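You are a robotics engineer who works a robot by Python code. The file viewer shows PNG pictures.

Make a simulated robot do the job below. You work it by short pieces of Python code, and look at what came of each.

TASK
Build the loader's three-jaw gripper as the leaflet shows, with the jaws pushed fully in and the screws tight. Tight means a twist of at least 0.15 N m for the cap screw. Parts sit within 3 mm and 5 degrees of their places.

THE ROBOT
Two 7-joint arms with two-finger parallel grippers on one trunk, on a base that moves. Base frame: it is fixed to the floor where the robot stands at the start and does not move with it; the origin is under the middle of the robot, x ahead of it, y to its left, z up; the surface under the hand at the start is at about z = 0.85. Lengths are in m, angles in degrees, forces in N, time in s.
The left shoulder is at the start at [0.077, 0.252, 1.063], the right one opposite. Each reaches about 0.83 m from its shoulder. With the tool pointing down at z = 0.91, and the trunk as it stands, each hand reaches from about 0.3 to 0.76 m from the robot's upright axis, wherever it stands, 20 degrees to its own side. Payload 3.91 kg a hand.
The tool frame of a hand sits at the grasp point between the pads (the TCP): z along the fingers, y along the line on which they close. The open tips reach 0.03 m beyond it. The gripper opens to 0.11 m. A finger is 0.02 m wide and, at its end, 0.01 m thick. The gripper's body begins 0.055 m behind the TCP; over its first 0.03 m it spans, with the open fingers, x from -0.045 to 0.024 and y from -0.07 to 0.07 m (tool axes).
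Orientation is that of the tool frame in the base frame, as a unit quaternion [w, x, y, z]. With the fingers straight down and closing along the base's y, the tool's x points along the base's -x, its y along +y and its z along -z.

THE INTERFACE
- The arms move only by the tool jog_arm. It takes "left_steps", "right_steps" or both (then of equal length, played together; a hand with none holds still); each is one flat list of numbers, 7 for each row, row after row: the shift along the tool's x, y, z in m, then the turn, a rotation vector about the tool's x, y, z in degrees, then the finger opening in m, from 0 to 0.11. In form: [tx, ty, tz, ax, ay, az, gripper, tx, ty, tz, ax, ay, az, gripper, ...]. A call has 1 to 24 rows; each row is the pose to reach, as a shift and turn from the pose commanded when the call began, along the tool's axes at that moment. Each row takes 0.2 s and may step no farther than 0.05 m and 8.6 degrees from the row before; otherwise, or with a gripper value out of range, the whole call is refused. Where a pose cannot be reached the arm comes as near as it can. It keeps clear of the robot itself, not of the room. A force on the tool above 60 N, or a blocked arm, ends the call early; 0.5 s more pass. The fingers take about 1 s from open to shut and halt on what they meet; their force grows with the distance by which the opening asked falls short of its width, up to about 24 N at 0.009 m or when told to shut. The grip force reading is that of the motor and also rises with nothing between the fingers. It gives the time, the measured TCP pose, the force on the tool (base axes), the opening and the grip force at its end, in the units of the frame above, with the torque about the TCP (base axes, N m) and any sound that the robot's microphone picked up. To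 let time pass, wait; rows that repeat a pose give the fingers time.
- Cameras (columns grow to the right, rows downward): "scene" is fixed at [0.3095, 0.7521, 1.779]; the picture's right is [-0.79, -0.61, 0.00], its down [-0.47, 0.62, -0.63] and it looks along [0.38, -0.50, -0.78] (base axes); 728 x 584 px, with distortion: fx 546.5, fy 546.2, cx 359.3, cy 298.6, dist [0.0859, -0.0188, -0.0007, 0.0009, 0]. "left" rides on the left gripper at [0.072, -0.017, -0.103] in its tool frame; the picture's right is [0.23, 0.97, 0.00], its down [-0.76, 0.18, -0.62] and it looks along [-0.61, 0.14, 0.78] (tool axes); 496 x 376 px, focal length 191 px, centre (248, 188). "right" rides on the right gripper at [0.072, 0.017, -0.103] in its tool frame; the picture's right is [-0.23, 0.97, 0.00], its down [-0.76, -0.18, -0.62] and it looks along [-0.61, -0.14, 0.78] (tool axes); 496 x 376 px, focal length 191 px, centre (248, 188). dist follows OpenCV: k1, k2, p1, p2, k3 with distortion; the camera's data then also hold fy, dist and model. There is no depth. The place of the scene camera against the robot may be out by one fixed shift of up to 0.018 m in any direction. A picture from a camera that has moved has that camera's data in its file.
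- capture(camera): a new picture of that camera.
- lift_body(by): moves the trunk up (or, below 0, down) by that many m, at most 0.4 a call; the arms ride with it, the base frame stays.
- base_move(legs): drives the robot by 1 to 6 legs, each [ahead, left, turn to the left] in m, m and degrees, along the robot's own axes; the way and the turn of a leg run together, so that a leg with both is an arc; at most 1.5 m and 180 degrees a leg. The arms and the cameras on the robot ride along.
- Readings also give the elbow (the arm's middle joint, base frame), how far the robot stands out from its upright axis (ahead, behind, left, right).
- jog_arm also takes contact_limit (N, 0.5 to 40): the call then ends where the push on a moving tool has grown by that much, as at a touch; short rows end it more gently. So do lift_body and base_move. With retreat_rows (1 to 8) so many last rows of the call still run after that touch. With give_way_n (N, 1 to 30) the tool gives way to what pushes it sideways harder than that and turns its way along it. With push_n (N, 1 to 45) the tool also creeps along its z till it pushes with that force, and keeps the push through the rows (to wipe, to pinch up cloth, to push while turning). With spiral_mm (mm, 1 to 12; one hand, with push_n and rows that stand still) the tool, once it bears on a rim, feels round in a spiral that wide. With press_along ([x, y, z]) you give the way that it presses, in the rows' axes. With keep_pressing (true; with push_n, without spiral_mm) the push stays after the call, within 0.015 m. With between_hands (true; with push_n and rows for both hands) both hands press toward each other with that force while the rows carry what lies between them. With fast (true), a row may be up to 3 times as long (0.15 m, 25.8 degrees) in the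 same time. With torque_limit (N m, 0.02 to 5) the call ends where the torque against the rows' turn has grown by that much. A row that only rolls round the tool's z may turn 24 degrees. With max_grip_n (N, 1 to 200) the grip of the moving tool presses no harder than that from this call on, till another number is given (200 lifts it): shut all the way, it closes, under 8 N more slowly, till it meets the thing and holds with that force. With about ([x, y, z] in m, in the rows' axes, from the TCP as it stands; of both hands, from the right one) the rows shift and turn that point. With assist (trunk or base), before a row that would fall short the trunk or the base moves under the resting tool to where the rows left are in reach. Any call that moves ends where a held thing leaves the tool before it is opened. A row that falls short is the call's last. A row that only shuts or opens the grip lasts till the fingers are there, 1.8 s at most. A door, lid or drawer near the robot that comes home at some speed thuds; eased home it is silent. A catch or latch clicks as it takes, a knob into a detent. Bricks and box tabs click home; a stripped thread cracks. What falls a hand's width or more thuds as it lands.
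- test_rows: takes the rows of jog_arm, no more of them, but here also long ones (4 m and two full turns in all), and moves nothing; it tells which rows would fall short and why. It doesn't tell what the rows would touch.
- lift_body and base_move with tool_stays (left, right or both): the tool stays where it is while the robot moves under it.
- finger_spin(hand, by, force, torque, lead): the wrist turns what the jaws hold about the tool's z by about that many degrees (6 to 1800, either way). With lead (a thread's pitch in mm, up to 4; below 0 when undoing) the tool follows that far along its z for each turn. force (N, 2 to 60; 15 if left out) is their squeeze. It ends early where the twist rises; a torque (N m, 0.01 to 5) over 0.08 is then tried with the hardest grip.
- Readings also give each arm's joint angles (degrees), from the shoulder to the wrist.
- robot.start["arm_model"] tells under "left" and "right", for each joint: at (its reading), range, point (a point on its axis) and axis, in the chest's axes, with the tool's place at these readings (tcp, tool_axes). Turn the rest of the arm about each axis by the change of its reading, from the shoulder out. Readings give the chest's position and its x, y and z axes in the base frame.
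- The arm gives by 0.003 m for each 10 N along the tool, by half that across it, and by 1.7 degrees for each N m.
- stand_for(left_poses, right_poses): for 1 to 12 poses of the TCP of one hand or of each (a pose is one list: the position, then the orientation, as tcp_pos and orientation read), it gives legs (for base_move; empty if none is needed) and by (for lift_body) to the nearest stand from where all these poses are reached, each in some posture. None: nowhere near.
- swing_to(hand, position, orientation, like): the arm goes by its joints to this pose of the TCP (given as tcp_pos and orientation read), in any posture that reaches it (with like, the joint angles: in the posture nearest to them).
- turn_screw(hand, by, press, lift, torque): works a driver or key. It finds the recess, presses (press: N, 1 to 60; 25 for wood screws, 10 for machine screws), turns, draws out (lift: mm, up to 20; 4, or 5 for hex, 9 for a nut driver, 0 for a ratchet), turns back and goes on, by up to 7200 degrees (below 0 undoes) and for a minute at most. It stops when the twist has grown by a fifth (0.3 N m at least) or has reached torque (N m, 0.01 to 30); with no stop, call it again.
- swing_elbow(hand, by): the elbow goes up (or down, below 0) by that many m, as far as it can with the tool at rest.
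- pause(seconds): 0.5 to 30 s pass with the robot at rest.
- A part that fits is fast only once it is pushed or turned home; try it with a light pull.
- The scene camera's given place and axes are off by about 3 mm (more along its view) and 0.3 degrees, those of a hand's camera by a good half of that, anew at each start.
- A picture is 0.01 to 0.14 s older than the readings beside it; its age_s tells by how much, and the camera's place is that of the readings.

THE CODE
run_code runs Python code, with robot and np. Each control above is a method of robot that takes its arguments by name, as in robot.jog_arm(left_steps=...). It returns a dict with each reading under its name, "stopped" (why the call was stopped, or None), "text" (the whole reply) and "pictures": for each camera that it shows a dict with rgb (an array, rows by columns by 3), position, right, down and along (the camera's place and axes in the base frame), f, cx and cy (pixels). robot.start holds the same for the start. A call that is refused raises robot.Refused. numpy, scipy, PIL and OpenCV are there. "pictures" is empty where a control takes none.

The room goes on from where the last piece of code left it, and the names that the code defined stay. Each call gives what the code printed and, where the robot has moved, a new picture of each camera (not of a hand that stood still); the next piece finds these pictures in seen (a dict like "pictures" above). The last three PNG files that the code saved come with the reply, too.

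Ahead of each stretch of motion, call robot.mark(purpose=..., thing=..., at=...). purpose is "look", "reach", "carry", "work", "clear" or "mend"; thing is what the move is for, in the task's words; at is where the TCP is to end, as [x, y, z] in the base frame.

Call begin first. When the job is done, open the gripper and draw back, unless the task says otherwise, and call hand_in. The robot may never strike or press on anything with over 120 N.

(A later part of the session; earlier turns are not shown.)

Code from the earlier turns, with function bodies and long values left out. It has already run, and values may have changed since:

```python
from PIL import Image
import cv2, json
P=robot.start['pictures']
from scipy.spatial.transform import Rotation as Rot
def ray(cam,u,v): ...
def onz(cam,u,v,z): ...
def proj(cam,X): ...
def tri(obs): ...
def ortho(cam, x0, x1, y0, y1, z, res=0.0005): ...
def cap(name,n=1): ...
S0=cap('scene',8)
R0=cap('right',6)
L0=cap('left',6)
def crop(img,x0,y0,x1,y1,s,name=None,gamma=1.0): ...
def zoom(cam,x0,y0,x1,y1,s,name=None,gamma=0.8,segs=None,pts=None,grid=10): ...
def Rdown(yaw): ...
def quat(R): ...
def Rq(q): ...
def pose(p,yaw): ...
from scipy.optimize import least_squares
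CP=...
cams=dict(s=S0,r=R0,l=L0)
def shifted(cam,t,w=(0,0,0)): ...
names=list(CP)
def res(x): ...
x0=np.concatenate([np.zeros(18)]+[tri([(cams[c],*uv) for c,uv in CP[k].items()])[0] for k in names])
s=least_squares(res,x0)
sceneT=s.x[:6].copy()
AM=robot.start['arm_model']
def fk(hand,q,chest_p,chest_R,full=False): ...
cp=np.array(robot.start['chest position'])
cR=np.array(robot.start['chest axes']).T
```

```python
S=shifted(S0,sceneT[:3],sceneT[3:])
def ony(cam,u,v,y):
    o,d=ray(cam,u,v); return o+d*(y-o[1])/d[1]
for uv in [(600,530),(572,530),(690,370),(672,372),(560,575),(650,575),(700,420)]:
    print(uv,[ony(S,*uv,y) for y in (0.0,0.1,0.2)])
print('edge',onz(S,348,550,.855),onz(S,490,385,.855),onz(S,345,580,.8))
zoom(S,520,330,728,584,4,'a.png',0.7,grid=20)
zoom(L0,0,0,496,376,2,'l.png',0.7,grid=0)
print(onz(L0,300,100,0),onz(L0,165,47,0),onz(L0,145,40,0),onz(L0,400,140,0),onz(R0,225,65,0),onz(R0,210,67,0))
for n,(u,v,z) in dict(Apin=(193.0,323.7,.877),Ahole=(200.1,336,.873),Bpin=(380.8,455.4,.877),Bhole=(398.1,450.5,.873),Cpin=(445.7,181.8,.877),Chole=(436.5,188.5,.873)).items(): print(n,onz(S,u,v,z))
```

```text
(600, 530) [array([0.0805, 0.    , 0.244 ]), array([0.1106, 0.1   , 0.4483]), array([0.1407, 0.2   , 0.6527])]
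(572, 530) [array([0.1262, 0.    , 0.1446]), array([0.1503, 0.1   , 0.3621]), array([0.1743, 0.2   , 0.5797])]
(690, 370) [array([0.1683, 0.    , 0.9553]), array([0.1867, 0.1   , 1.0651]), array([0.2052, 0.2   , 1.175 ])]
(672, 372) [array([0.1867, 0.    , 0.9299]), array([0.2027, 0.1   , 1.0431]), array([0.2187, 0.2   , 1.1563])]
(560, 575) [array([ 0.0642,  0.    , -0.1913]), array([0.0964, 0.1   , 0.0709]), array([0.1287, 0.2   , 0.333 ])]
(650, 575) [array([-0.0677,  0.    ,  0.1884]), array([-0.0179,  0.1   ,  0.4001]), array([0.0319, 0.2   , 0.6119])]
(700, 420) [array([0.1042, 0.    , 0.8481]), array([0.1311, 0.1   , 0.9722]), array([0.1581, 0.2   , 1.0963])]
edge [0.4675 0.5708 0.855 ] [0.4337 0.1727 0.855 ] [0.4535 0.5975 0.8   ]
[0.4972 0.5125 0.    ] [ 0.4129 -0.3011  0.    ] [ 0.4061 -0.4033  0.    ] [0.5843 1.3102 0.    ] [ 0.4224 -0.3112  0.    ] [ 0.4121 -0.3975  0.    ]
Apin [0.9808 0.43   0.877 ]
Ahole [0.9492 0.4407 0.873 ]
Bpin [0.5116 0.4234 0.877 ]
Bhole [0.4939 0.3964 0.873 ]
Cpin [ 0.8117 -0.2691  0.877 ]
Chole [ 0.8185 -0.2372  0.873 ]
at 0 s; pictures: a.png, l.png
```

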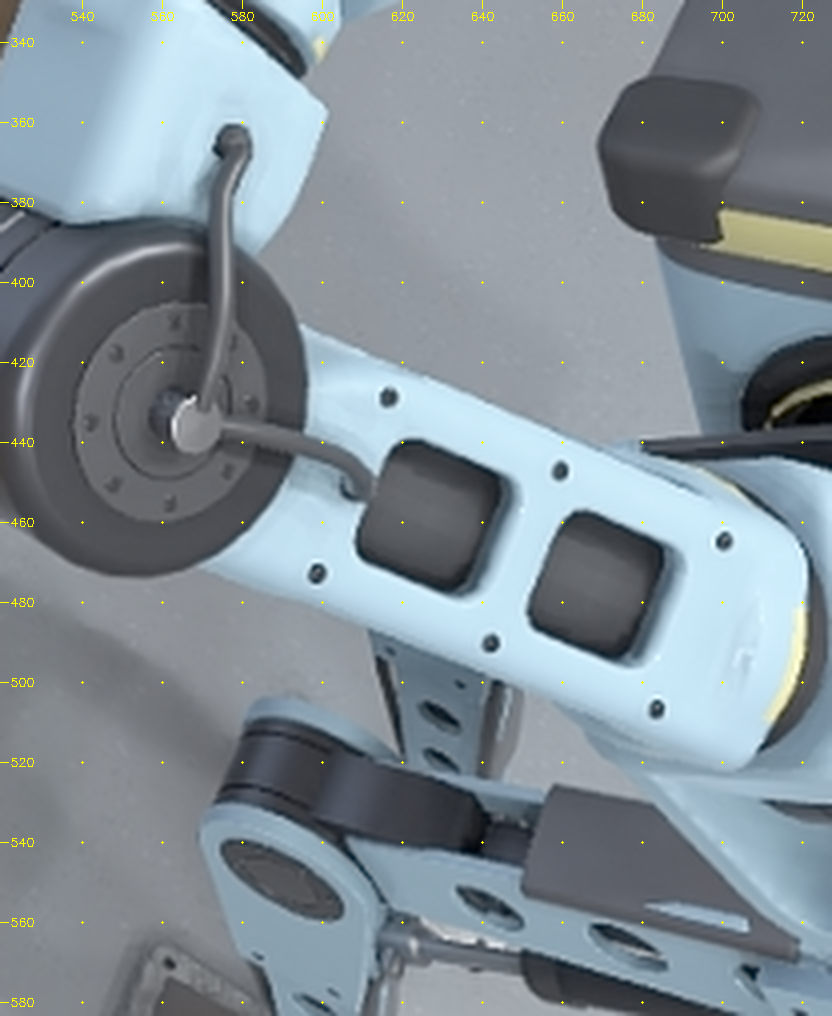

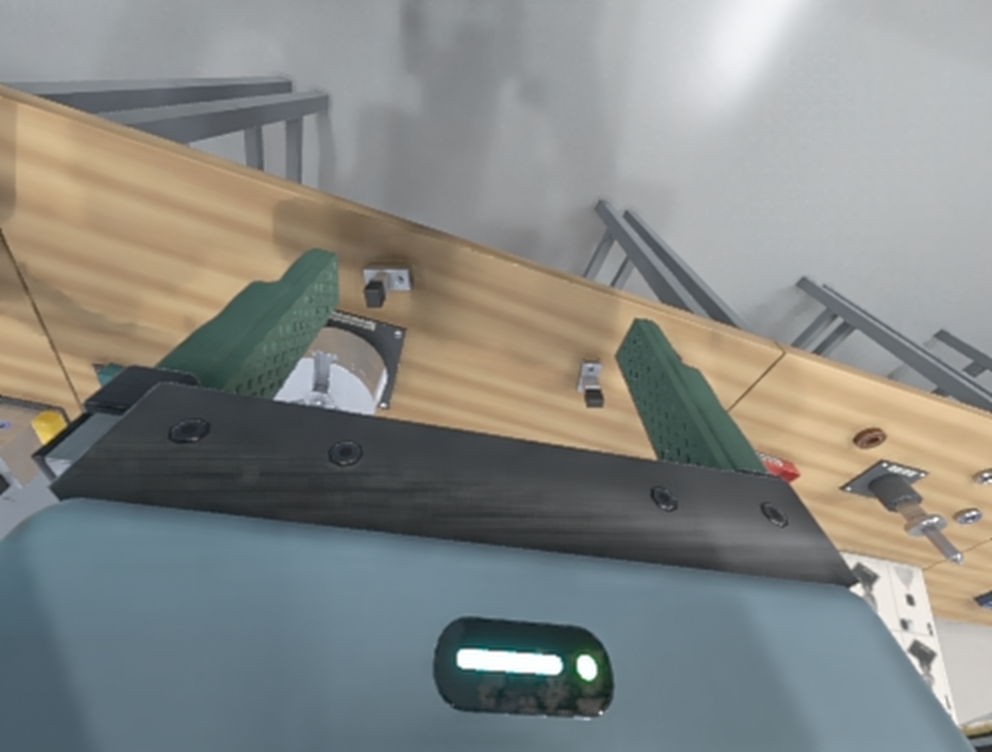

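```python
ZT=0.855
bl=onz(S,306.5,328.6,ZT);br=onz(S,450,239,ZT);bk=onz(S,258,275,ZT);print(bl,br,bk,np.linalg.norm(bl-br))
e=(bl-br)/np.linalg.norm(bl-br)
for uv,b in [((249.4,195.8),bl),((416.8,113.6),br)]:
    o,d=ray(S,*uv); t=((b-o)@e)/(d@e); print('top',o+t*d)
# key handle
o,d=ray(S,495,158); kf=np.array([0.7088,-0.3018]); t=((kf-o[:2])@d[:2])/(d[:2]@d[:2]); print('handle',o+t*d)
zh=(o+t*d)[2]; print(onz(S,482,152,zh),onz(S,509,165,zh))
def chest_for(bx,by,bh,c0=np.array([0.0598,0.0013,1.074])):
    Rz=Rot.from_euler('z',bh,degrees=True).as_matrix()
    return np.array([bx,by,0])+Rz@c0,Rz@cR
def ik(hand,p,R,chest,q0,w=0.002):
    m=AM[hand];lo=np.array(m['range'])[:,0];hi=np.array(m['range'])[:,1]
    def f(q):
        pp,RR=fk(hand,q,*chest)
        return np.concatenate([(pp-p)*100,Rot.from_matrix(RR@R.T).as_rotvec()*20,w*np.radians(q-q0)*10])
    s=least_squares(f,np.clip(q0,lo+.01,hi-.01),bounds=(lo,hi))
    pp,RR,pts=fk(hand,s.x,*chest,True)
    return s.x,np.linalg.norm(pp-p),pts[3]
def sweep(hand,chest,path,q0=None):
    q=np.array(AM[hand]['at'] if q0 is None else q0,float)
    prev=None
    for p,yaw in path:
        p=np.array(p,float)
        if prev is not None:
            for t in np.linspace(0,1,6)[1:-1]:
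                q,_,_=ik(hand,prev[0]*(1-t)+p*t,Rdown(prev[1]*(1-t)+yaw*t),chest,q)
        q,err,el=ik(hand,p,Rdown(yaw),chest,q); prev=(p,yaw)
        print(hand,p,yaw,np.round(q),'err %.4f'%err,'elbow',np.round(el,2))
    return q
c1=chest_for(.24,.08,-10);c2=chest_for(.09,0,0)
qL=sweep('left',c1,[((.6,.16,1.177),-10),((.945,.44,.89),-19)])
qR=sweep('right',c1,[((.6,-.16,1.18),-10),((.815,-.24,.89),78)])
sweep('right',c1,[((.6,-.16,1.18),-10),((.815,-.24,.89),-102)])
qL=sweep('left',c2,[((.7,.35,1.0),-10),((.5,0,.96),-5),((.5,.4,.89),57),((.65,-.1,.96),114.5)],qL)
sweep('left',c2,[((.5,0,.96),-5),((.5,.4,.89),-123),((.65,-.1,.96),-65.5)],qL)
sweep('right',c2,[((.66,-.3,1.0),78),((.67,.08,.96),54.5),((.65,-.1,.96),-65.5)],qR)
```

```text
[0.8014 0.2877 0.855 ] [ 0.7034 -0.1206  0.855 ] [0.9858 0.2416 0.855 ] 0.41994559359433836
top [0.9447 0.2533 1.1138]
top [ 0.8488 -0.1555  1.1136]
handle [ 0.7105 -0.3012  0.9758]
[ 0.7465 -0.3031  0.9758] [ 0.6717 -0.2973  0.9758]
left [0.6   0.16  1.177] -10 [ 152.   33.  -66.  110.  131. -115.   92.] err 0.0000 elbow [0.63 0.43 1.22]
left [0.945 0.44  0.89 ] -19 [121.  47. -84.  53.  86. -94.  -3.] err 0.0000 elbow [0.64 0.49 1.06]
right [ 0.6  -0.16  1.18] -10 [ 156.   38.  -76.  102.  -54.  115. -104.] err 0.0000 elbow [ 0.47 -0.4   1.22]
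right [ 0.815 -0.24   0.89 ] 78 [ 159.   22. -147.  107.  -98.   40. -172.] err 0.0454 elbow [ 0.51 -0.34  1.23]
right [ 0.6  -0.16  1.18] -10 [ 156.   38.  -76.  102.  -54.  115. -104.] err 0.0000 elbow [ 0.47 -0.4   1.22]
right [ 0.815 -0.24   0.89 ] -102 [ 130.   31. -100.   74.  -82.   86.  -46.] err 0.0000 elbow [ 0.54 -0.38  1.1 ]
left [0.7  0.35 1.  ] -10 [ 131.   44.  -82.   71.   91. -106.   18.] err 0.0000 elbow [0.42 0.46 1.11]
left [0.5  0.   0.96] -5 [129.  14. -82. 107. 100. -97.  89.] err 0.0000 elbow [0.49 0.31 1.11]
left [0.5  0.4  0.89] 57 [122.  81. -87. 122.  92. -93.  98.] err 0.0000 elbow [0.25 0.58 1.06]
left [ 0.65 -0.1   0.96] 114.5 [ 144.  -14. -114.   50.  125.  -83.  172.] err 0.0000 elbow [0.46 0.15 1.17]
left [0.5  0.   0.96] -5 [144.  14. -98. 107. 110. -82.  85.] err 0.0000 elbow [0.47 0.31 1.18]
left [0.5  0.4  0.89] -123 [ 137.   81. -103.  122.   93.  -90.  -82.] err 0.0000 elbow [0.25 0.58 1.08]
left [ 0.65 -0.1   0.96] -65.5 [136. -12. -97.  50. 107. -91.  -4.] err 0.0000 elbow [0.48 0.16 1.14]
right [ 0.66 -0.3   1.  ] 78 [ 142.   49.  -97.  109.  -90.   94. -172.] err 0.0621 elbow [ 0.4  -0.48  1.14]
right [0.67 0.08 0.96] 54.5 [ 128.   -8.  -82.   53.  -90.   98. -172.] err 0.0047 elbow [ 0.49 -0.17  1.1 ]
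right [ 0.65 -0.1   0.96] -65.5 [127.  23. -82.  85. -86. 100. -52.] err 0.0000 elbow [ 0.48 -0.35  1.09]
at 0 s; pictures: none, as the robot has not moved
```

```python
LAST={}
def show(r,hands=('left','right')):
    global LAST
    LAST=r
    print('t',r['t'],'stopped',r['stopped'],'base',r.get('robot x, y, heading'))
    for h in hands:
        R=Rq(r[h+'_orientation']); yaw=np.degrees(np.arctan2(-R[1,0],-R[0,0]))
        print(h,r[h+'_tcp_pos'],'yaw %.2f'%yaw,'z',np.round(R[:,2],4),'F',r[h+'_wrist_force'],'T',r[h+'_wrist_torque'],'gap',r[h+'_finger_gap'],r[h+'_finger_force'],'q',r[h+'_joint angles'])
robot.mark(purpose='reach',thing='jaw',at=[0.945,0.44,0.89])
r=robot.base_move(legs=[[0.24,0.10,-10]])
print(r['text']); show(r)
```

```text
t: 2.2
left_tcp_pos: [0.6031, 0.1579, 1.1763]
left_orientation: [0.0, 0.086, 0.996, 0.0]
left_wrist_force: [-0.2, -0.4, -0.5]
left_wrist_torque: [-0.01, 0.04, -0.01]
left_finger_gap: 0.1099
left_finger_force: 0.1
left_joint angles: [151.6, 33.5, -65.4, 110.6, 131.3, -115.2, 92.5]
left_elbow: [0.6392, 0.4257, 1.2147]
right_tcp_pos: [0.6085, -0.1606, 1.1805]
right_orientation: [-0.001, 0.087, 0.996, 0.0]
right_wrist_force: [-0.8, -0.4, 0.4]
right_wrist_torque: [0.0, 0.02, 0.02]
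right_finger_gap: 0.1098
right_finger_force: 0.1
right_joint angles: [155.2, 37.0, -75.7, 101.8, -53.9, 115.2, -103.4]
right_elbow: [0.4768, -0.3986, 1.2245]
trunk travel left (down, up): [-0.326, 0.188]
robot x, y, heading: [0.2446, 0.0745, -9.9]
stands out: [0.442, 0.311, 0.486, 0.501]
chest position: [0.3072, 0.0657, 1.0737]
chest axes: [[0.8333, -0.1453, -0.5334], [0.1716, 0.9852, -0.0002], [0.5255, -0.0913, 0.8459]]
t 2.2 stopped None base [0.2446, 0.0745, -9.9]
left [0.6031, 0.1579, 1.1763] yaw -9.87 z [ 0.  0. -1.] F [-0.2, -0.4, -0.5] T [-0.01, 0.04, -0.01] gap 0.1099 0.1 q [151.6, 33.5, -65.4, 110.6, 131.3, -115.2, 92.5]
right [0.6085, -0.1606, 1.1805] yaw -9.98 z [-0.002   0.0002 -1.    ] F [-0.8, -0.4, 0.4] T [0.0, 0.02, 0.02] gap 0.1098 0.1 q [155.2, 37.0, -75.7, 101.8, -53.9, 115.2, -103.4]
at 2 s; pictures: scene, right, left
```

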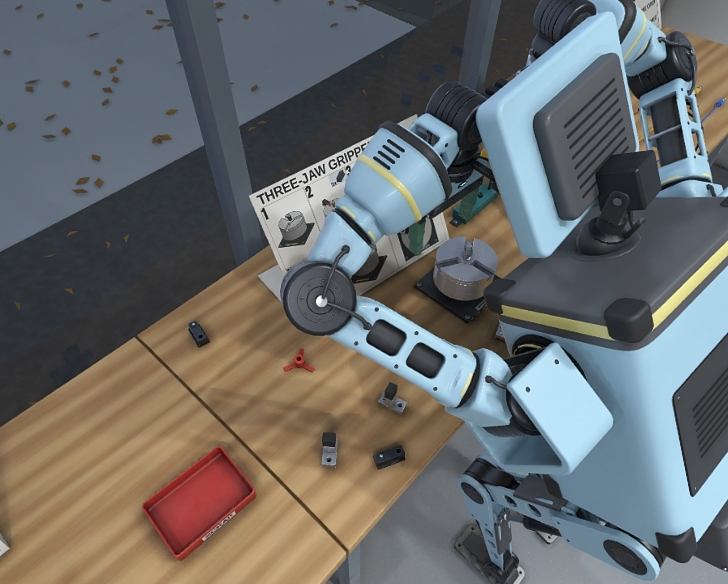

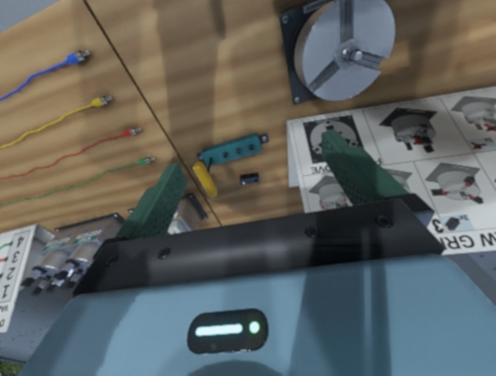

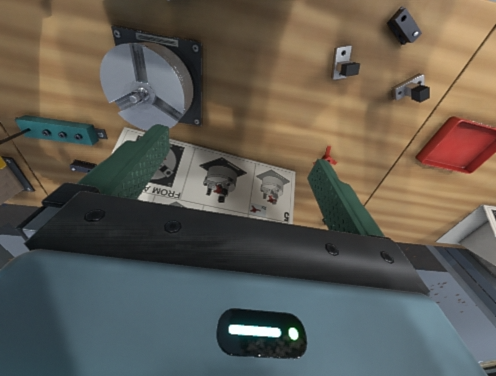

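```python
R1=cap('right',6);L1=cap('left',6);S1=cap('scene',4)
zoom(R1,270,0,405,115,9,'r.png')
zoom(L1,90,15,215,135,9,'l.png')
zoom(L1,320,0,440,115,9,'l2.png')
```

```text
at 2 s; pictures: r.png, l.png, l2.png
```

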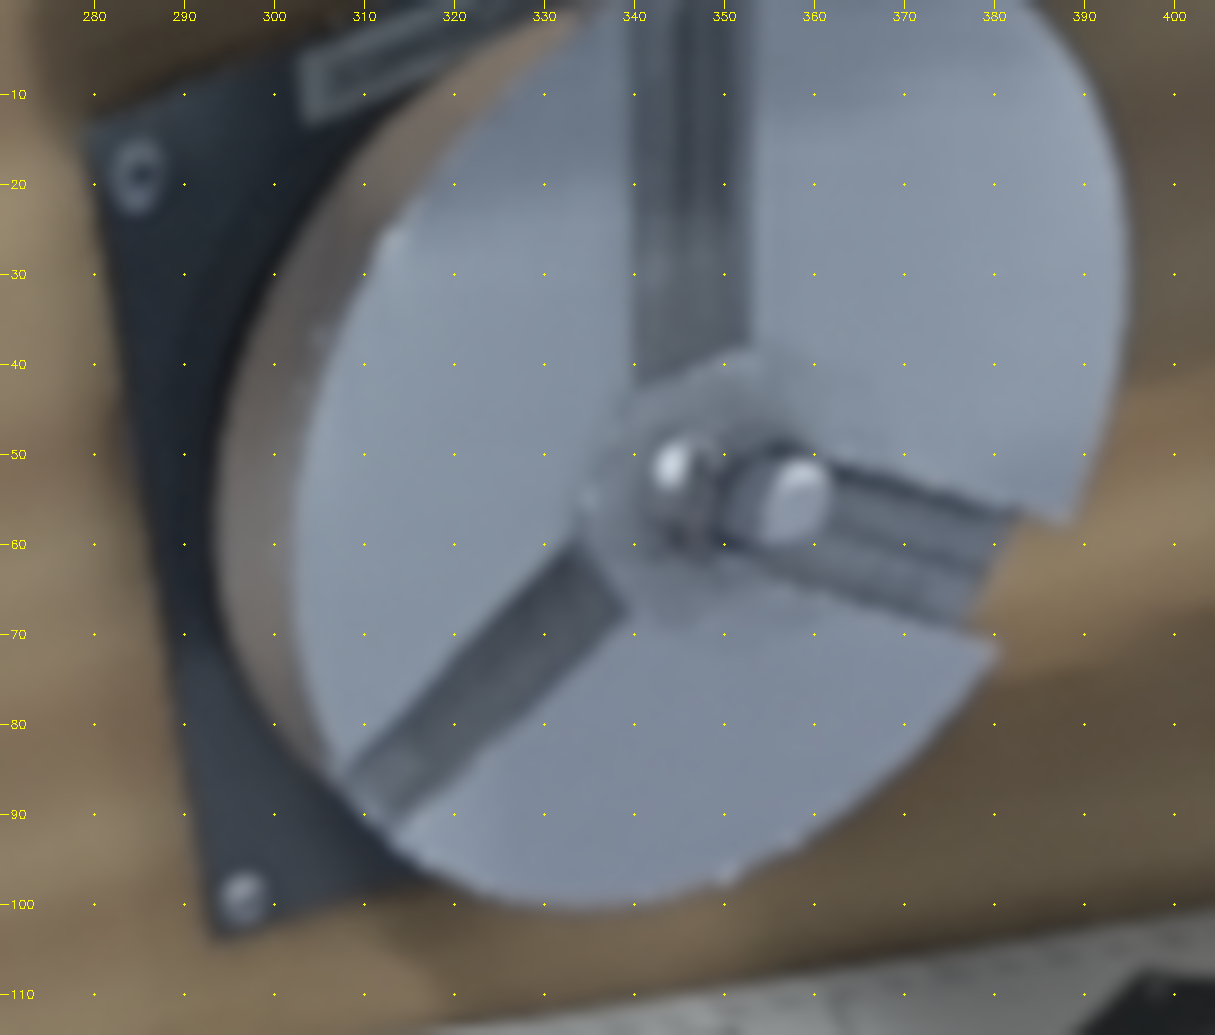

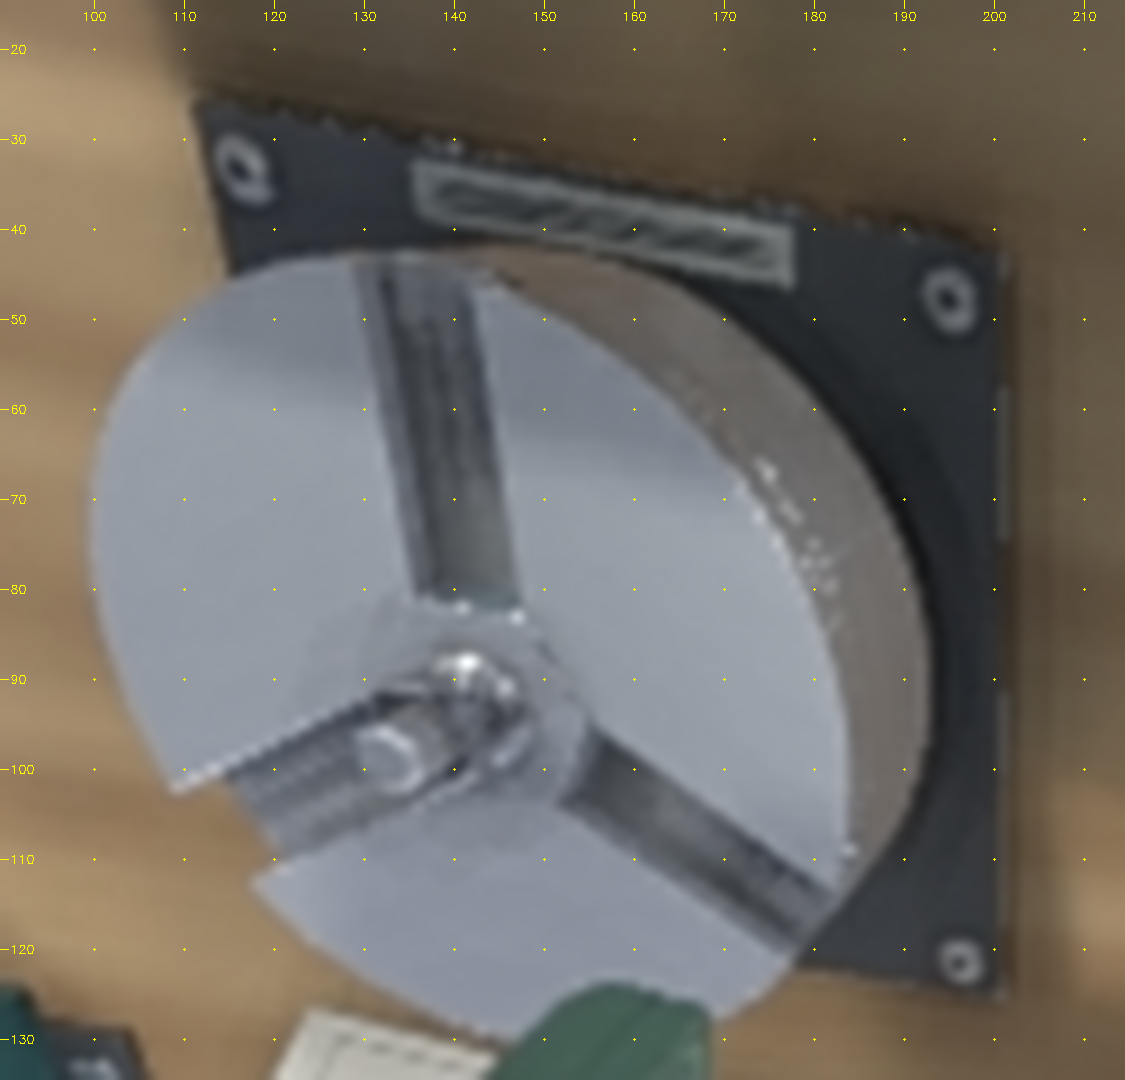

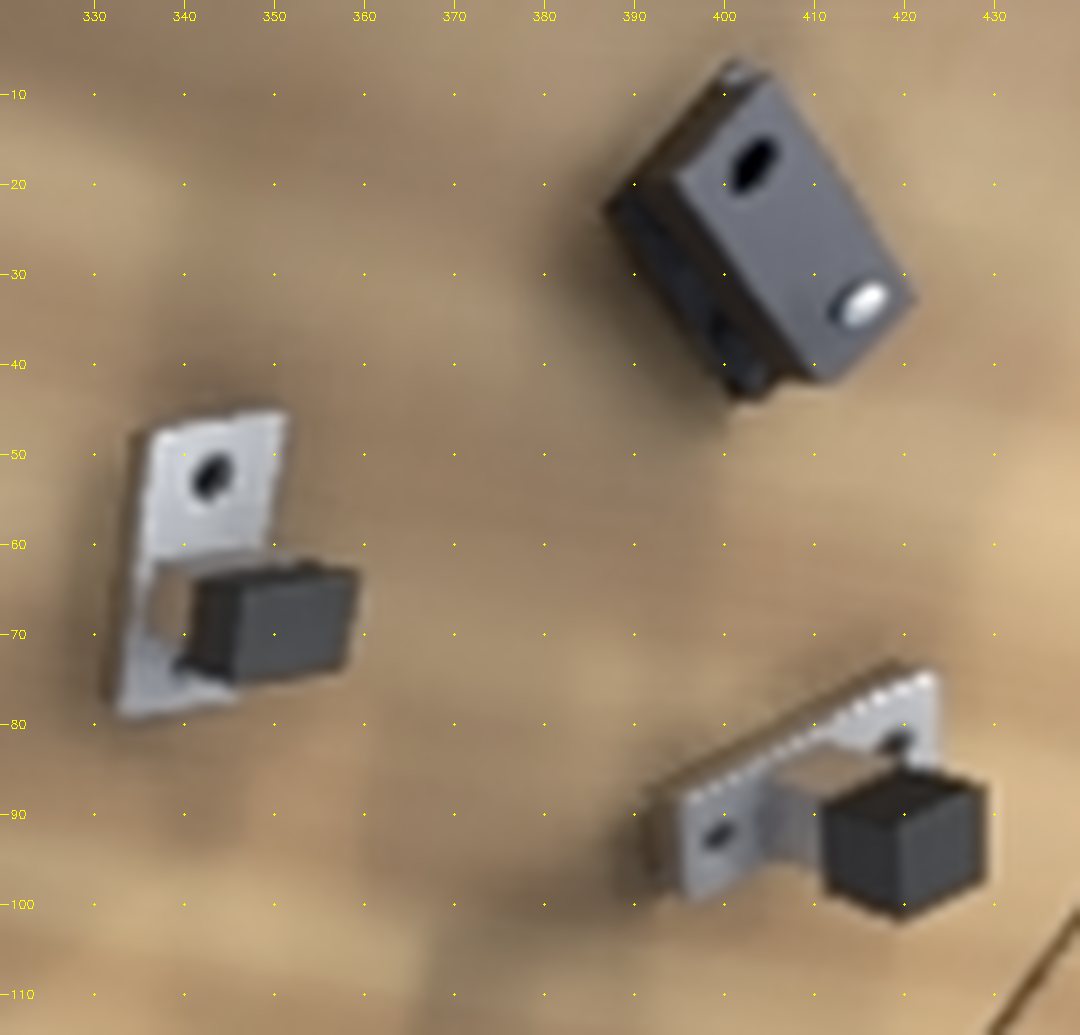

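```python
def cam_in_tool(cam,r,h):
    R=Rq(r[h+'_orientation']);p=np.array(r[h+'_tcp_pos'])
    return R.T@(np.array(cam['position'])-p),R.T@np.array(cam['along']),R.T@np.array(cam['right'])
for h,c0,c1_ in (('left',L0,L1),('right',R0,R1)):
    print(h,cam_in_tool(P[h],robot.start,h));print(h,cam_in_tool(c0,robot.start,h));print(h,cam_in_tool(c1_,LAST,h)); print(h,cam_in_tool(seen[h],LAST,h))
    for rr in (robot.start,LAST):
        print(' fk',fk(h,rr[h+'_joint angles'],np.array(rr['chest position']),np.array(rr['chest axes']).T)[0]-rr[h+'_tcp_pos'])
r=robot.capture(camera='left');print(r['text'], r.keys())
print(repr(LAST['left_orientation']),repr(L1['right']),L1['f'])
```

```text
left (array([ 0.0741, -0.0161, -0.1027]), array([-0.6073,  0.1415,  0.7817]), array([0.2293, 0.9733, 0.0019]))
left (array([ 0.0741, -0.0161, -0.1027]), array([-0.6073,  0.1415,  0.7817]), array([0.2293, 0.9733, 0.0019]))
left (array([ 0.0725, -0.0139, -0.104 ]), array([-0.607 ,  0.1414,  0.7821]), array([0.2279, 0.9737, 0.0008]))
left (array([ 0.0725, -0.0139, -0.104 ]), array([-0.607 ,  0.1414,  0.7821]), array([0.2279, 0.9737, 0.0008]))
 fk [-0.0005  0.0004 -0.0007]
 fk [ 0.0016  0.0009 -0.0001]
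right (array([ 0.0713,  0.0157, -0.1035]), array([-0.6064, -0.1402,  0.7827]), array([-0.2281,  0.9737, -0.0022]))
right (array([ 0.0713,  0.0157, -0.1035]), array([-0.6064, -0.1402,  0.7827]), array([-0.2281,  0.9737, -0.0022]))
right (array([ 0.0717,  0.0167, -0.1028]), array([-0.6081, -0.1414,  0.7812]), array([-0.2266,  0.974 , -0.0001]))
right (array([ 0.0717,  0.0167, -0.1028]), array([-0.6081, -0.1414,  0.7812]), array([-0.2266,  0.974 , -0.0001]))
 fk [-0.0007 -0.0011 -0.0006]
 fk [ 0.001  -0.0006 -0.0006]
taken dict_keys(['stopped', 'text', 'taken', 'pictures'])
[0.0, 0.086, 0.996, 0.0] array([-0.0576,  0.9984, -0.0008]) 191.3
at 2 s; pictures: none, as the robot has not moved
```

```python
for a,b,rr in ((L0,R0,robot.start),(L1,R1,LAST)):
    Rz=Rot.from_euler('z',rr['robot x, y, heading'][2],degrees=True).as_matrix()
    print(Rz.T@(b['position']-a['position']),Rz.T@(np.array(rr['right_tcp_pos'])-rr['left_tcp_pos']),Rz.T@(a['position']-rr['chest position']),Rz.T@(b['position']-rr['chest position']),Rz.T@(np.array(rr['left_elbow'])-rr['chest position']))
for nm,obs in dict(cFR=[(R1,293.0,104.3),(R0,299.7,185.8)],scNR=[(R1,285,19),(L1,116.5,33.5),(S,502.3,282)],scNL=[(L1,195,47.8),(S,467.1,316.3),(L0,198.4,166.6),(R0,363,132.6)],scFL=[(L1,196.2,121.3),(S,418.7,284.2)],
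   pintop=[(R1,357.8,55.5),(L1,133,98.7),(S,469.0,245.8)],
   slot2in=[(R1,333.5,59.3),(L1,131.5,91.5)],slot2a=[(R1,307.3,86.5),(L1,109,102.7),(S,473.8,237.5)],slot2b=[(R1,313.3,91.8),(L1,117.3,112.7),(S,465.2,236.3)],
   slot3a=[(R1,388.7,57.7),(L1,182.8,114.3)],slot3b=[(R1,380.7,72),(L1,177.3,121.3)],
   Bhole=[(L1,403.3,17.8),(S,398.1,450.5)],Bpin=[(L1,415.6,33.2),(S,380.8,455.4)],Bc1=[(L1,386.3,22.5),(S,404.9,459.5)],Bc2=[(L1,394.8,19),(S,404,452.3)],
   f1hole=[(L1,343.1,52.5),(S,399.3,404.7),(L0,295,184.3)],f2hole=[(L1,419,82.2),(S,328.4,459.2)],f1top=[(L1,359.5,63),(S,396.9,385)]).items():
    print(nm,*tri(obs))
```

```text
[ 0.0627 -0.281   0.0044] [ 0.0599 -0.3129  0.0036] [0.2034 0.1263 0.2061] [ 0.2661 -0.1547  0.2105] [0.2671 0.4143 0.1432]
[ 0.0611 -0.282   0.0031] [ 0.0601 -0.3128  0.0042] [0.2032 0.1277 0.2066] [ 0.2643 -0.1543  0.2097] [0.2652 0.4117 0.141 ]
cFR [ 0.6824 -0.0885  0.8572] [array([ 0.19, -0.1 ]), array([-0.15,  0.03])]
scNR [ 0.541  -0.0677  0.8623] [array([-1.  , -2.85]), array([-0.03,  1.07]), array([-1.23, -0.26])]
scNL [0.5514 0.0619 0.8623] [array([-1.13, -0.2 ]), array([-0.48,  0.19]), array([0.15, 1.04]), array([-0.01, -1.37])]
scFL [0.679  0.0532 0.8686] [array([-0.04, -0.44]), array([-0.29, -0.26])]
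pintop [ 0.6119 -0.0084  0.9805] [array([-0.53, -3.1 ]), array([-0.65,  0.53]), array([-1.42, -0.48])]
slot2in [ 0.6129 -0.0266  0.9437] [array([-0.42, -1.9 ]), array([0.38, 1.79])]
slot2a [ 0.6308 -0.0702  0.9447] [array([-0.92, -3.31]), array([-0.73,  0.82]), array([-1.73, -0.58])]
slot2b [ 0.6455 -0.0625  0.9442] [array([-0.25, -1.33]), array([-0.83,  0.09]), array([-0.97, -0.12])]
slot3a [0.6442 0.0495 0.9414] [array([-0.22, -1.23]), array([0.1 , 1.06])]
slot3b [0.658  0.0381 0.9423] [array([-0.39, -1.93]), array([0.14, 1.69])]
Bhole [0.4932 0.3986 0.8783] [array([ 0.02, -0.25]), array([-0.15, -0.11])]
Bpin [0.5105 0.4258 0.8833] [array([ 0.03, -0.23]), array([-0.15, -0.11])]
Bc1 [0.4897 0.3923 0.8413] [array([ 0.91, -6.37]), array([-4.47, -1.94])]
Bc2 [0.49   0.3914 0.8663] [array([ 0.58, -3.87]), array([-2.59, -1.11])]
f1hole [0.5425 0.3222 0.8695] [array([-1.04, -0.39]), array([0.12, 0.64]), array([0.24, 0.68])]
f2hole [0.5797 0.4824 0.8733] [array([-0.04,  0.12]), array([0.11, 0.02])]
f1top [0.5513 0.325  0.9388] [array([ 0.03, -0.45]), array([-0.27, -0.18])]
at 2 s; pictures: none, as the robot has not moved
```

```python
from scipy.spatial.transform import Slerp
from scipy.ndimage import gaussian_filter1d
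CMD={}
def reading(h,r=None):
    r=r or LAST
    return np.array(r[h+'_tcp_pos']),Rq(r[h+'_orientation'])
CMD['left']=[np.array([0.6036,0.1578,1.1763]),Rdown(-9.9),0.11]
CMD['right']=[np.array([0.6088,-0.1608,1.1803]),Rdown(-9.9),0.11]
def densify(h,wps,v,w,smooth):
    p0,R0_,g0=CMD[h]; pts=[(p0,R0_,g0)]
    for wp in wps:
        p,R,g=(list(wp)+[None,None])[:3]
        R=pts[-1][1] if R is None else (Rdown(R) if np.isscalar(R) else R)
        pts.append((np.array(p,float),R,pts[-1][2] if g is None else g))
    Ps=[pts[0][0]];Qs=[Rot.from_matrix(pts[0][1]).as_quat()];Gs=[g0]
    for a,b in zip(pts[:-1],pts[1:]):
        rv=Rot.from_matrix(a[1].T@b[1]).as_rotvec()
        d=max(np.linalg.norm(b[0]-a[0])/v,np.degrees(np.linalg.norm(rv))/w,0.05); n=max(2,int(np.ceil(d*40)))
        for t in np.linspace(0,1,n+1)[1:]:
            Ps.append(a[0]*(1-t)+b[0]*t);q=Rot.from_matrix(a[1]@Rot.from_rotvec(rv*t).as_matrix()).as_quat()
            Qs.append(q if q@Qs[-1]>0 else -q);Gs.append(a[2]*(1-t)+b[2]*t)
    X=np.column_stack([Ps,Qs,Gs])
    if smooth>0 and len(pts)>2:
        k=len(X)-1; Y=np.vstack([2*X[0]-X[:0:-1],X,2*X[-1]-X[-2::-1]])
        X2=gaussian_filter1d(Y,smooth*40,axis=0)[k:2*k+1]; X2[0]=X[0];X2[-1]=X[-1]; X=X2
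    return X
def plan(v=0.045,w=8.0,smooth=0.5,ease=True,n=None,hold=0,**hands):
    D={h:densify(h,wps,v,w,smooth) for h,wps in hands.items()}
    L=max((len(X)-1)/40 for X in D.values())
    if n is None: n=int(np.ceil(L+(1.5 if ease else 0)-1e-6))
    n=max(n,1)
    vel=np.ones(n)
    if ease and n>=4: vel[0]=.55;vel[-1]=.3;vel[-2]=.7
    s=np.cumsum(vel)/vel.sum(); out={}
    for h,X in D.items():
        rows=[]
        for t in list(s)+[1.0]*hold:
            i=t*(len(X)-1);i0=min(int(i),len(X)-2);x=X[i0]*(1-(i-i0))+X[i0+1]*(i-i0)
            rows.append((x[:3],Rot.from_quat(x[3:7]).as_matrix(),float(np.clip(x[7],0,.11))))
        out[h]=rows
    return out
def torows(h,rows):
    p0,R0_,_=CMD[h];o=[]
    for p,R,g in rows: o+=list(R0_.T@(p-p0))+list(np.degrees(Rot.from_matrix(R0_.T@R).as_rotvec()))+[g]
    return [round(float(a),6) for a in o]
def test(pl):
    print(robot.test_rows(**{h+'_steps':torows(h,rows[:24]) for h,rows in pl.items()})['text'])
def run(pl,gain=0.25,resync=False,quiet=False,**kw):
    n=len(next(iter(pl.values()))); k=int(np.ceil(n/24)); b=np.linspace(0,n,k+1).astype(int)
    for a,c in zip(b[:-1],b[1:]):
        r=robot.jog_arm(**{h+'_steps':torows(h,rows[a:c]) for h,rows in pl.items()},**kw)
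        for h,rows in pl.items():
            CMD[h]=list(rows[c-1]); p,R=reading(h,r); e=p-CMD[h][0]; ew=Rot.from_matrix(R@CMD[h][1].T).as_rotvec()
            if not quiet: print(h,'rows',c-a,'read-cmd mm',np.round(e*1000,1),'deg',np.round(np.degrees(ew),2))
            if r['stopped'] or resync: CMD[h][0]=p; CMD[h][1]=Rot.from_rotvec(ew*(1 if np.linalg.norm(ew)>.01 else 0)).as_matrix()@CMD[h][1]
            else: CMD[h][0]=CMD[h][0]+gain*e; CMD[h][1]=Rot.from_rotvec(ew*gain).as_matrix()@CMD[h][1]
        if r['stopped']: break
    show(r,list(pl))
    extra=[l for l in r['text'].split('\n') if not l.startswith(('left_','right_','t:','trunk','robot x','stands','chest'))]
    if extra: print(extra)
    return r
pl=plan(left=[((.78,.42,1.10),-15,.07),((.945,.442,.965),-19,.05)],smooth=1.0)
test(pl)
robot.mark(purpose='reach',thing='jaw',at=[0.95,0.44,0.89])
r=run(pl)
```

```text
every row is in reach
left rows 14 read-cmd mm [-1.8  1.2  1.5] deg [-0.08  0.24 -0.11]
t 5.8 stopped None base [0.245, 0.0746, -9.9]
left [0.9432, 0.4432, 0.9665] yaw -19.11 z [-0.0043 -0.0013 -1.    ] F [0.7, 0.1, 0.3] T [0.0, 0.05, 0.02] gap 0.05 0.1 q [135.5, 47.7, -97.2, 53.2, 95.6, -97.6, -3.8]
["left joints allow a turn about the tool's z of: [160.0, -170.0]"]
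at 6 s; pictures: scene, left
```

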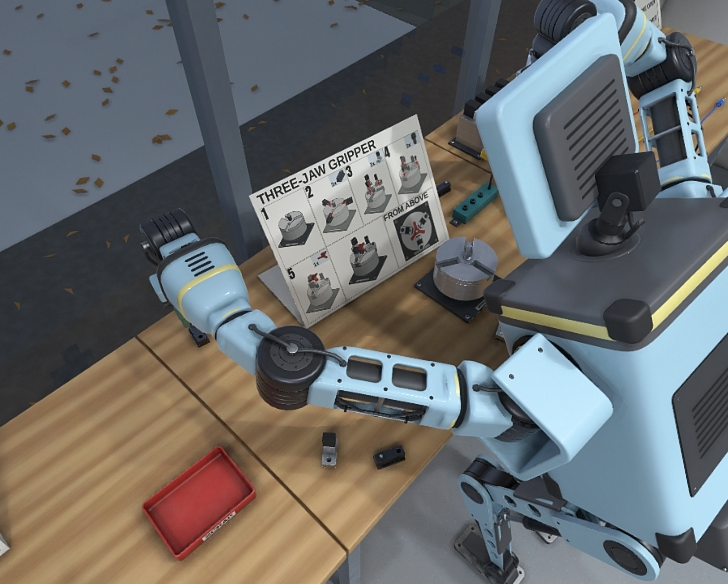

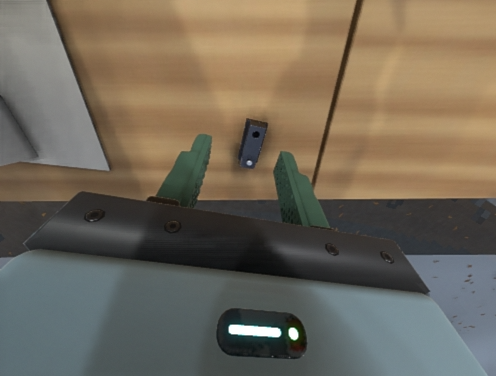

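```python
L2=cap('left',6)
zoom(L2,170,105,320,215,8,'l.png',0.7)
zoom(L2,230,110,280,178,16,'l2.png',0.55)
S2=cap('scene',3); zoom(S2,120,195,300,370,6,'s.png',0.7,grid=0)
```

```text
at 6 s; pictures: l.png, l2.png, s.png
```

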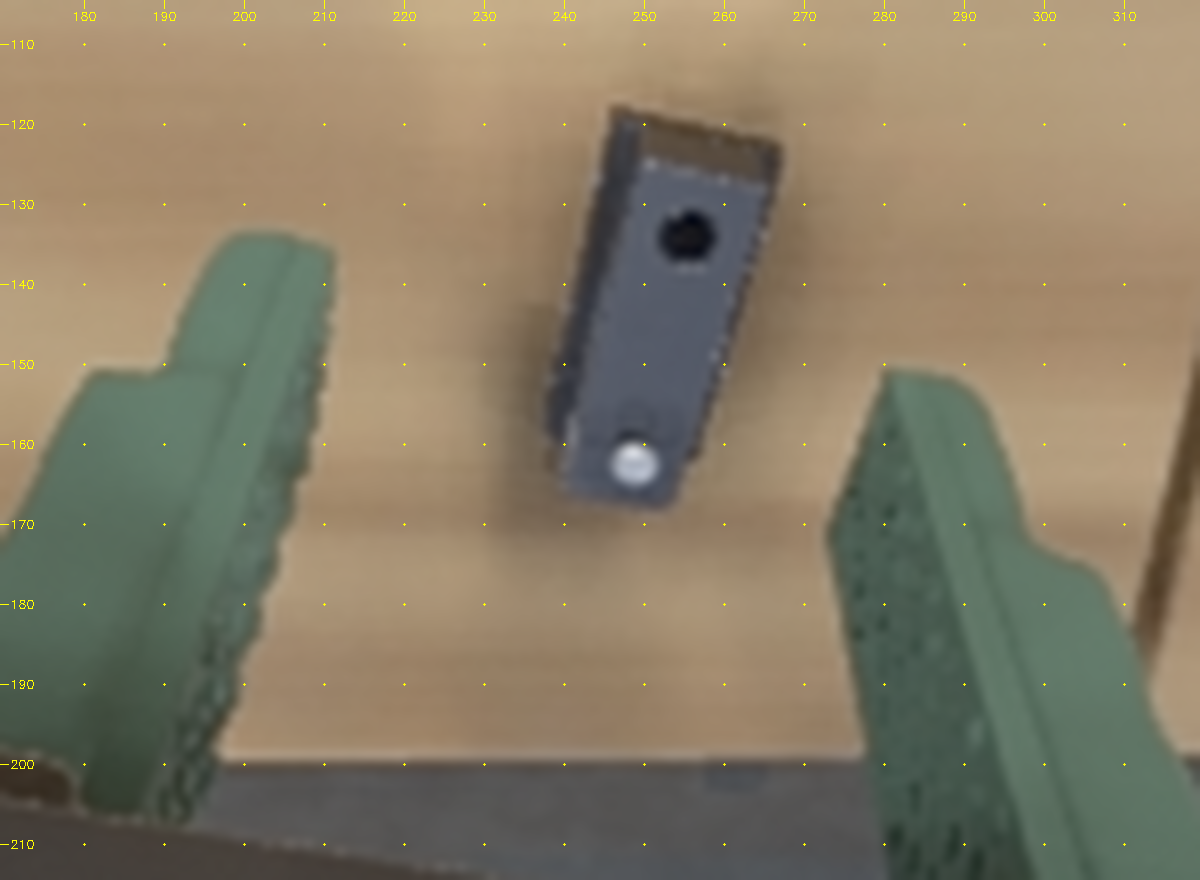

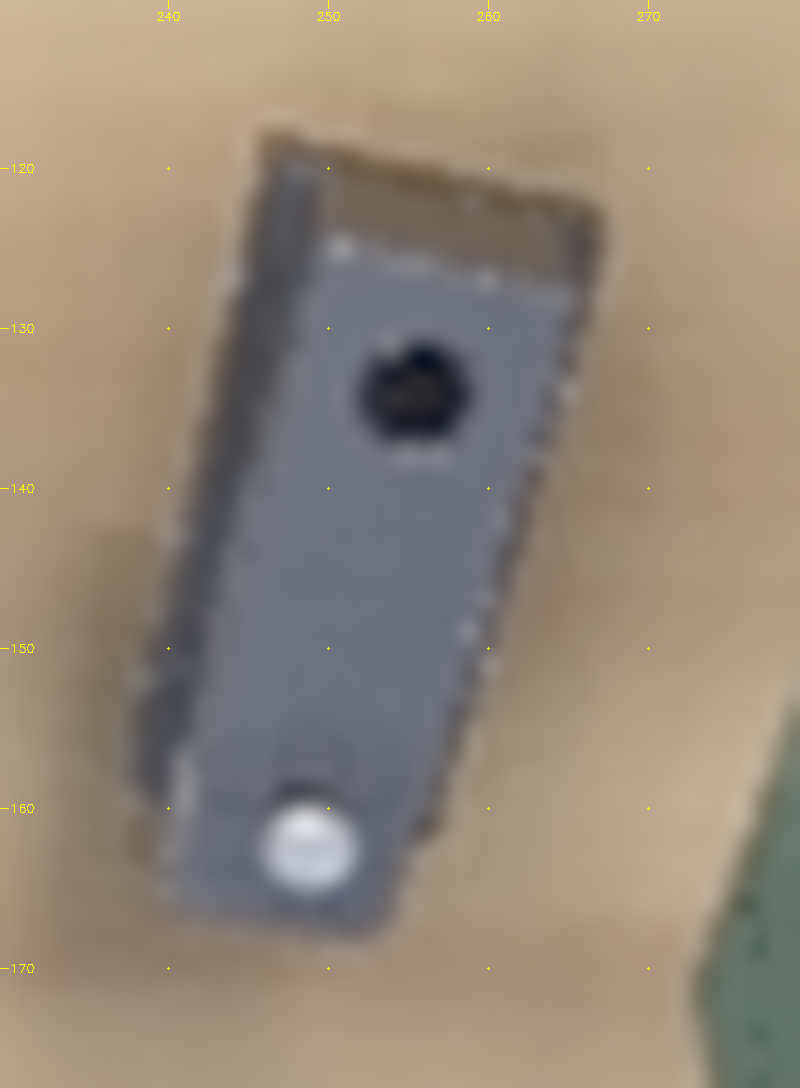

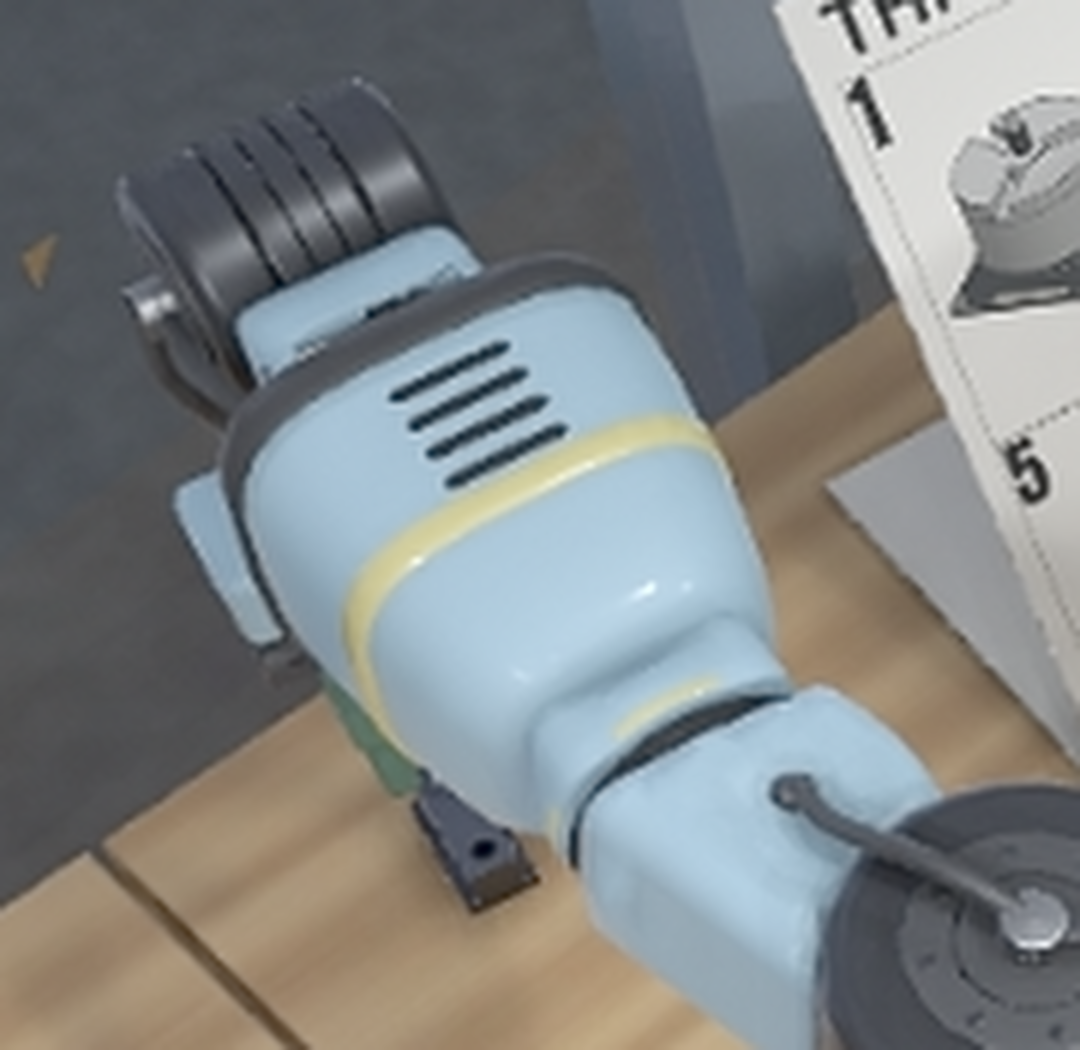

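```python
def nominal_cam(h):
    sg=1 if h=='left' else -1
    al=np.array([-0.6072,0.1412*sg,0.7819]);rt=np.array([0.2279*sg,0.9737,0.0011*sg]);al/=np.linalg.norm(al);rt-=al*(rt@al);rt/=np.linalg.norm(rt)
    return dict(position=np.array([0.072,-0.017*sg,-0.103]),right=rt,down=np.cross(al,rt),along=al,f=191.3,cx=247.5,cy=187.5)
NC={h:nominal_cam(h) for h in ('left','right')}
print(cam_in_tool(L2,LAST,'left'))
for g in (.05,.11):
    print(g,proj(NC['left'],[[.01,g/2,.03],[-.01,g/2,.03],[.01,-g/2,.03],[-.01,-g/2,.03]]))
print(proj(NC['right'],[[.01,.055,.03],[-.01,.055,.03],[.01,-.055,.03],[-.01,-.055,.03]]))
for uv in [(78,191),(394,237)]:
    o,d=ray(NC['left'],*uv);print(o+d*(-.055-o[2])/d[2])
def fixc(c):
    c=dict(c)
    if 'dist' not in c: c['cx']=247.5;c['cy']=187.5
    return c
L0,L1,L2,R0,R1=map(fixc,(L0,L1,L2,R0,R1))
print(tri([(L2,255.4,134.1),(S,200.1,336)]),tri([(L2,248.8,162.5),(S,193,323.7)]))
print(tri([(L2,245.7,117.3),(S,198.8,346.3)]),tri([(L2,267.6,122.2),(S,209.6,340.7)]))
zoom(L0,290,140,360,215,10,'a.png');zoom(R0,150,150,200,215,10,'b.png')
```

```text
(array([ 0.0747, -0.0178, -0.1041]), array([-0.607 ,  0.1432,  0.7816]), array([ 0.229 ,  0.9735, -0.0005]))
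0.05 [[282.3929 150.9333]
 [274.2809 171.9478]
 [217.8636 136.9203]
 [214.5099 160.0215]]
0.11 [[318.2295 158.7155]
 [307.6726 178.6106]
 [175.9366 127.8156]
 [175.9178 152.3211]]
[[319.0634 127.8156]
 [319.0822 152.3211]
 [176.7705 158.7155]
 [187.3274 178.6106]]
[ 0.0207 -0.0618 -0.055 ]
[ 0.0234  0.0551 -0.055 ]
(array([0.9401, 0.4486, 0.8907]), [array([-2.47, -2.76]), array([-1.86, -0.28])]) (array([0.9625, 0.4409, 0.9059]), [array([-1.36, -2.54]), array([-1.36, -0.61])])
(array([0.944 , 0.4465, 0.8491]), [array([4.96, 3.43]), array([ 3.54, -0.43])]) (array([0.9161, 0.4544, 0.9054]), [array([ -9.78, -12.34]), array([-6.85, -1.2 ])])
at 6 s; pictures: a.png, b.png
```

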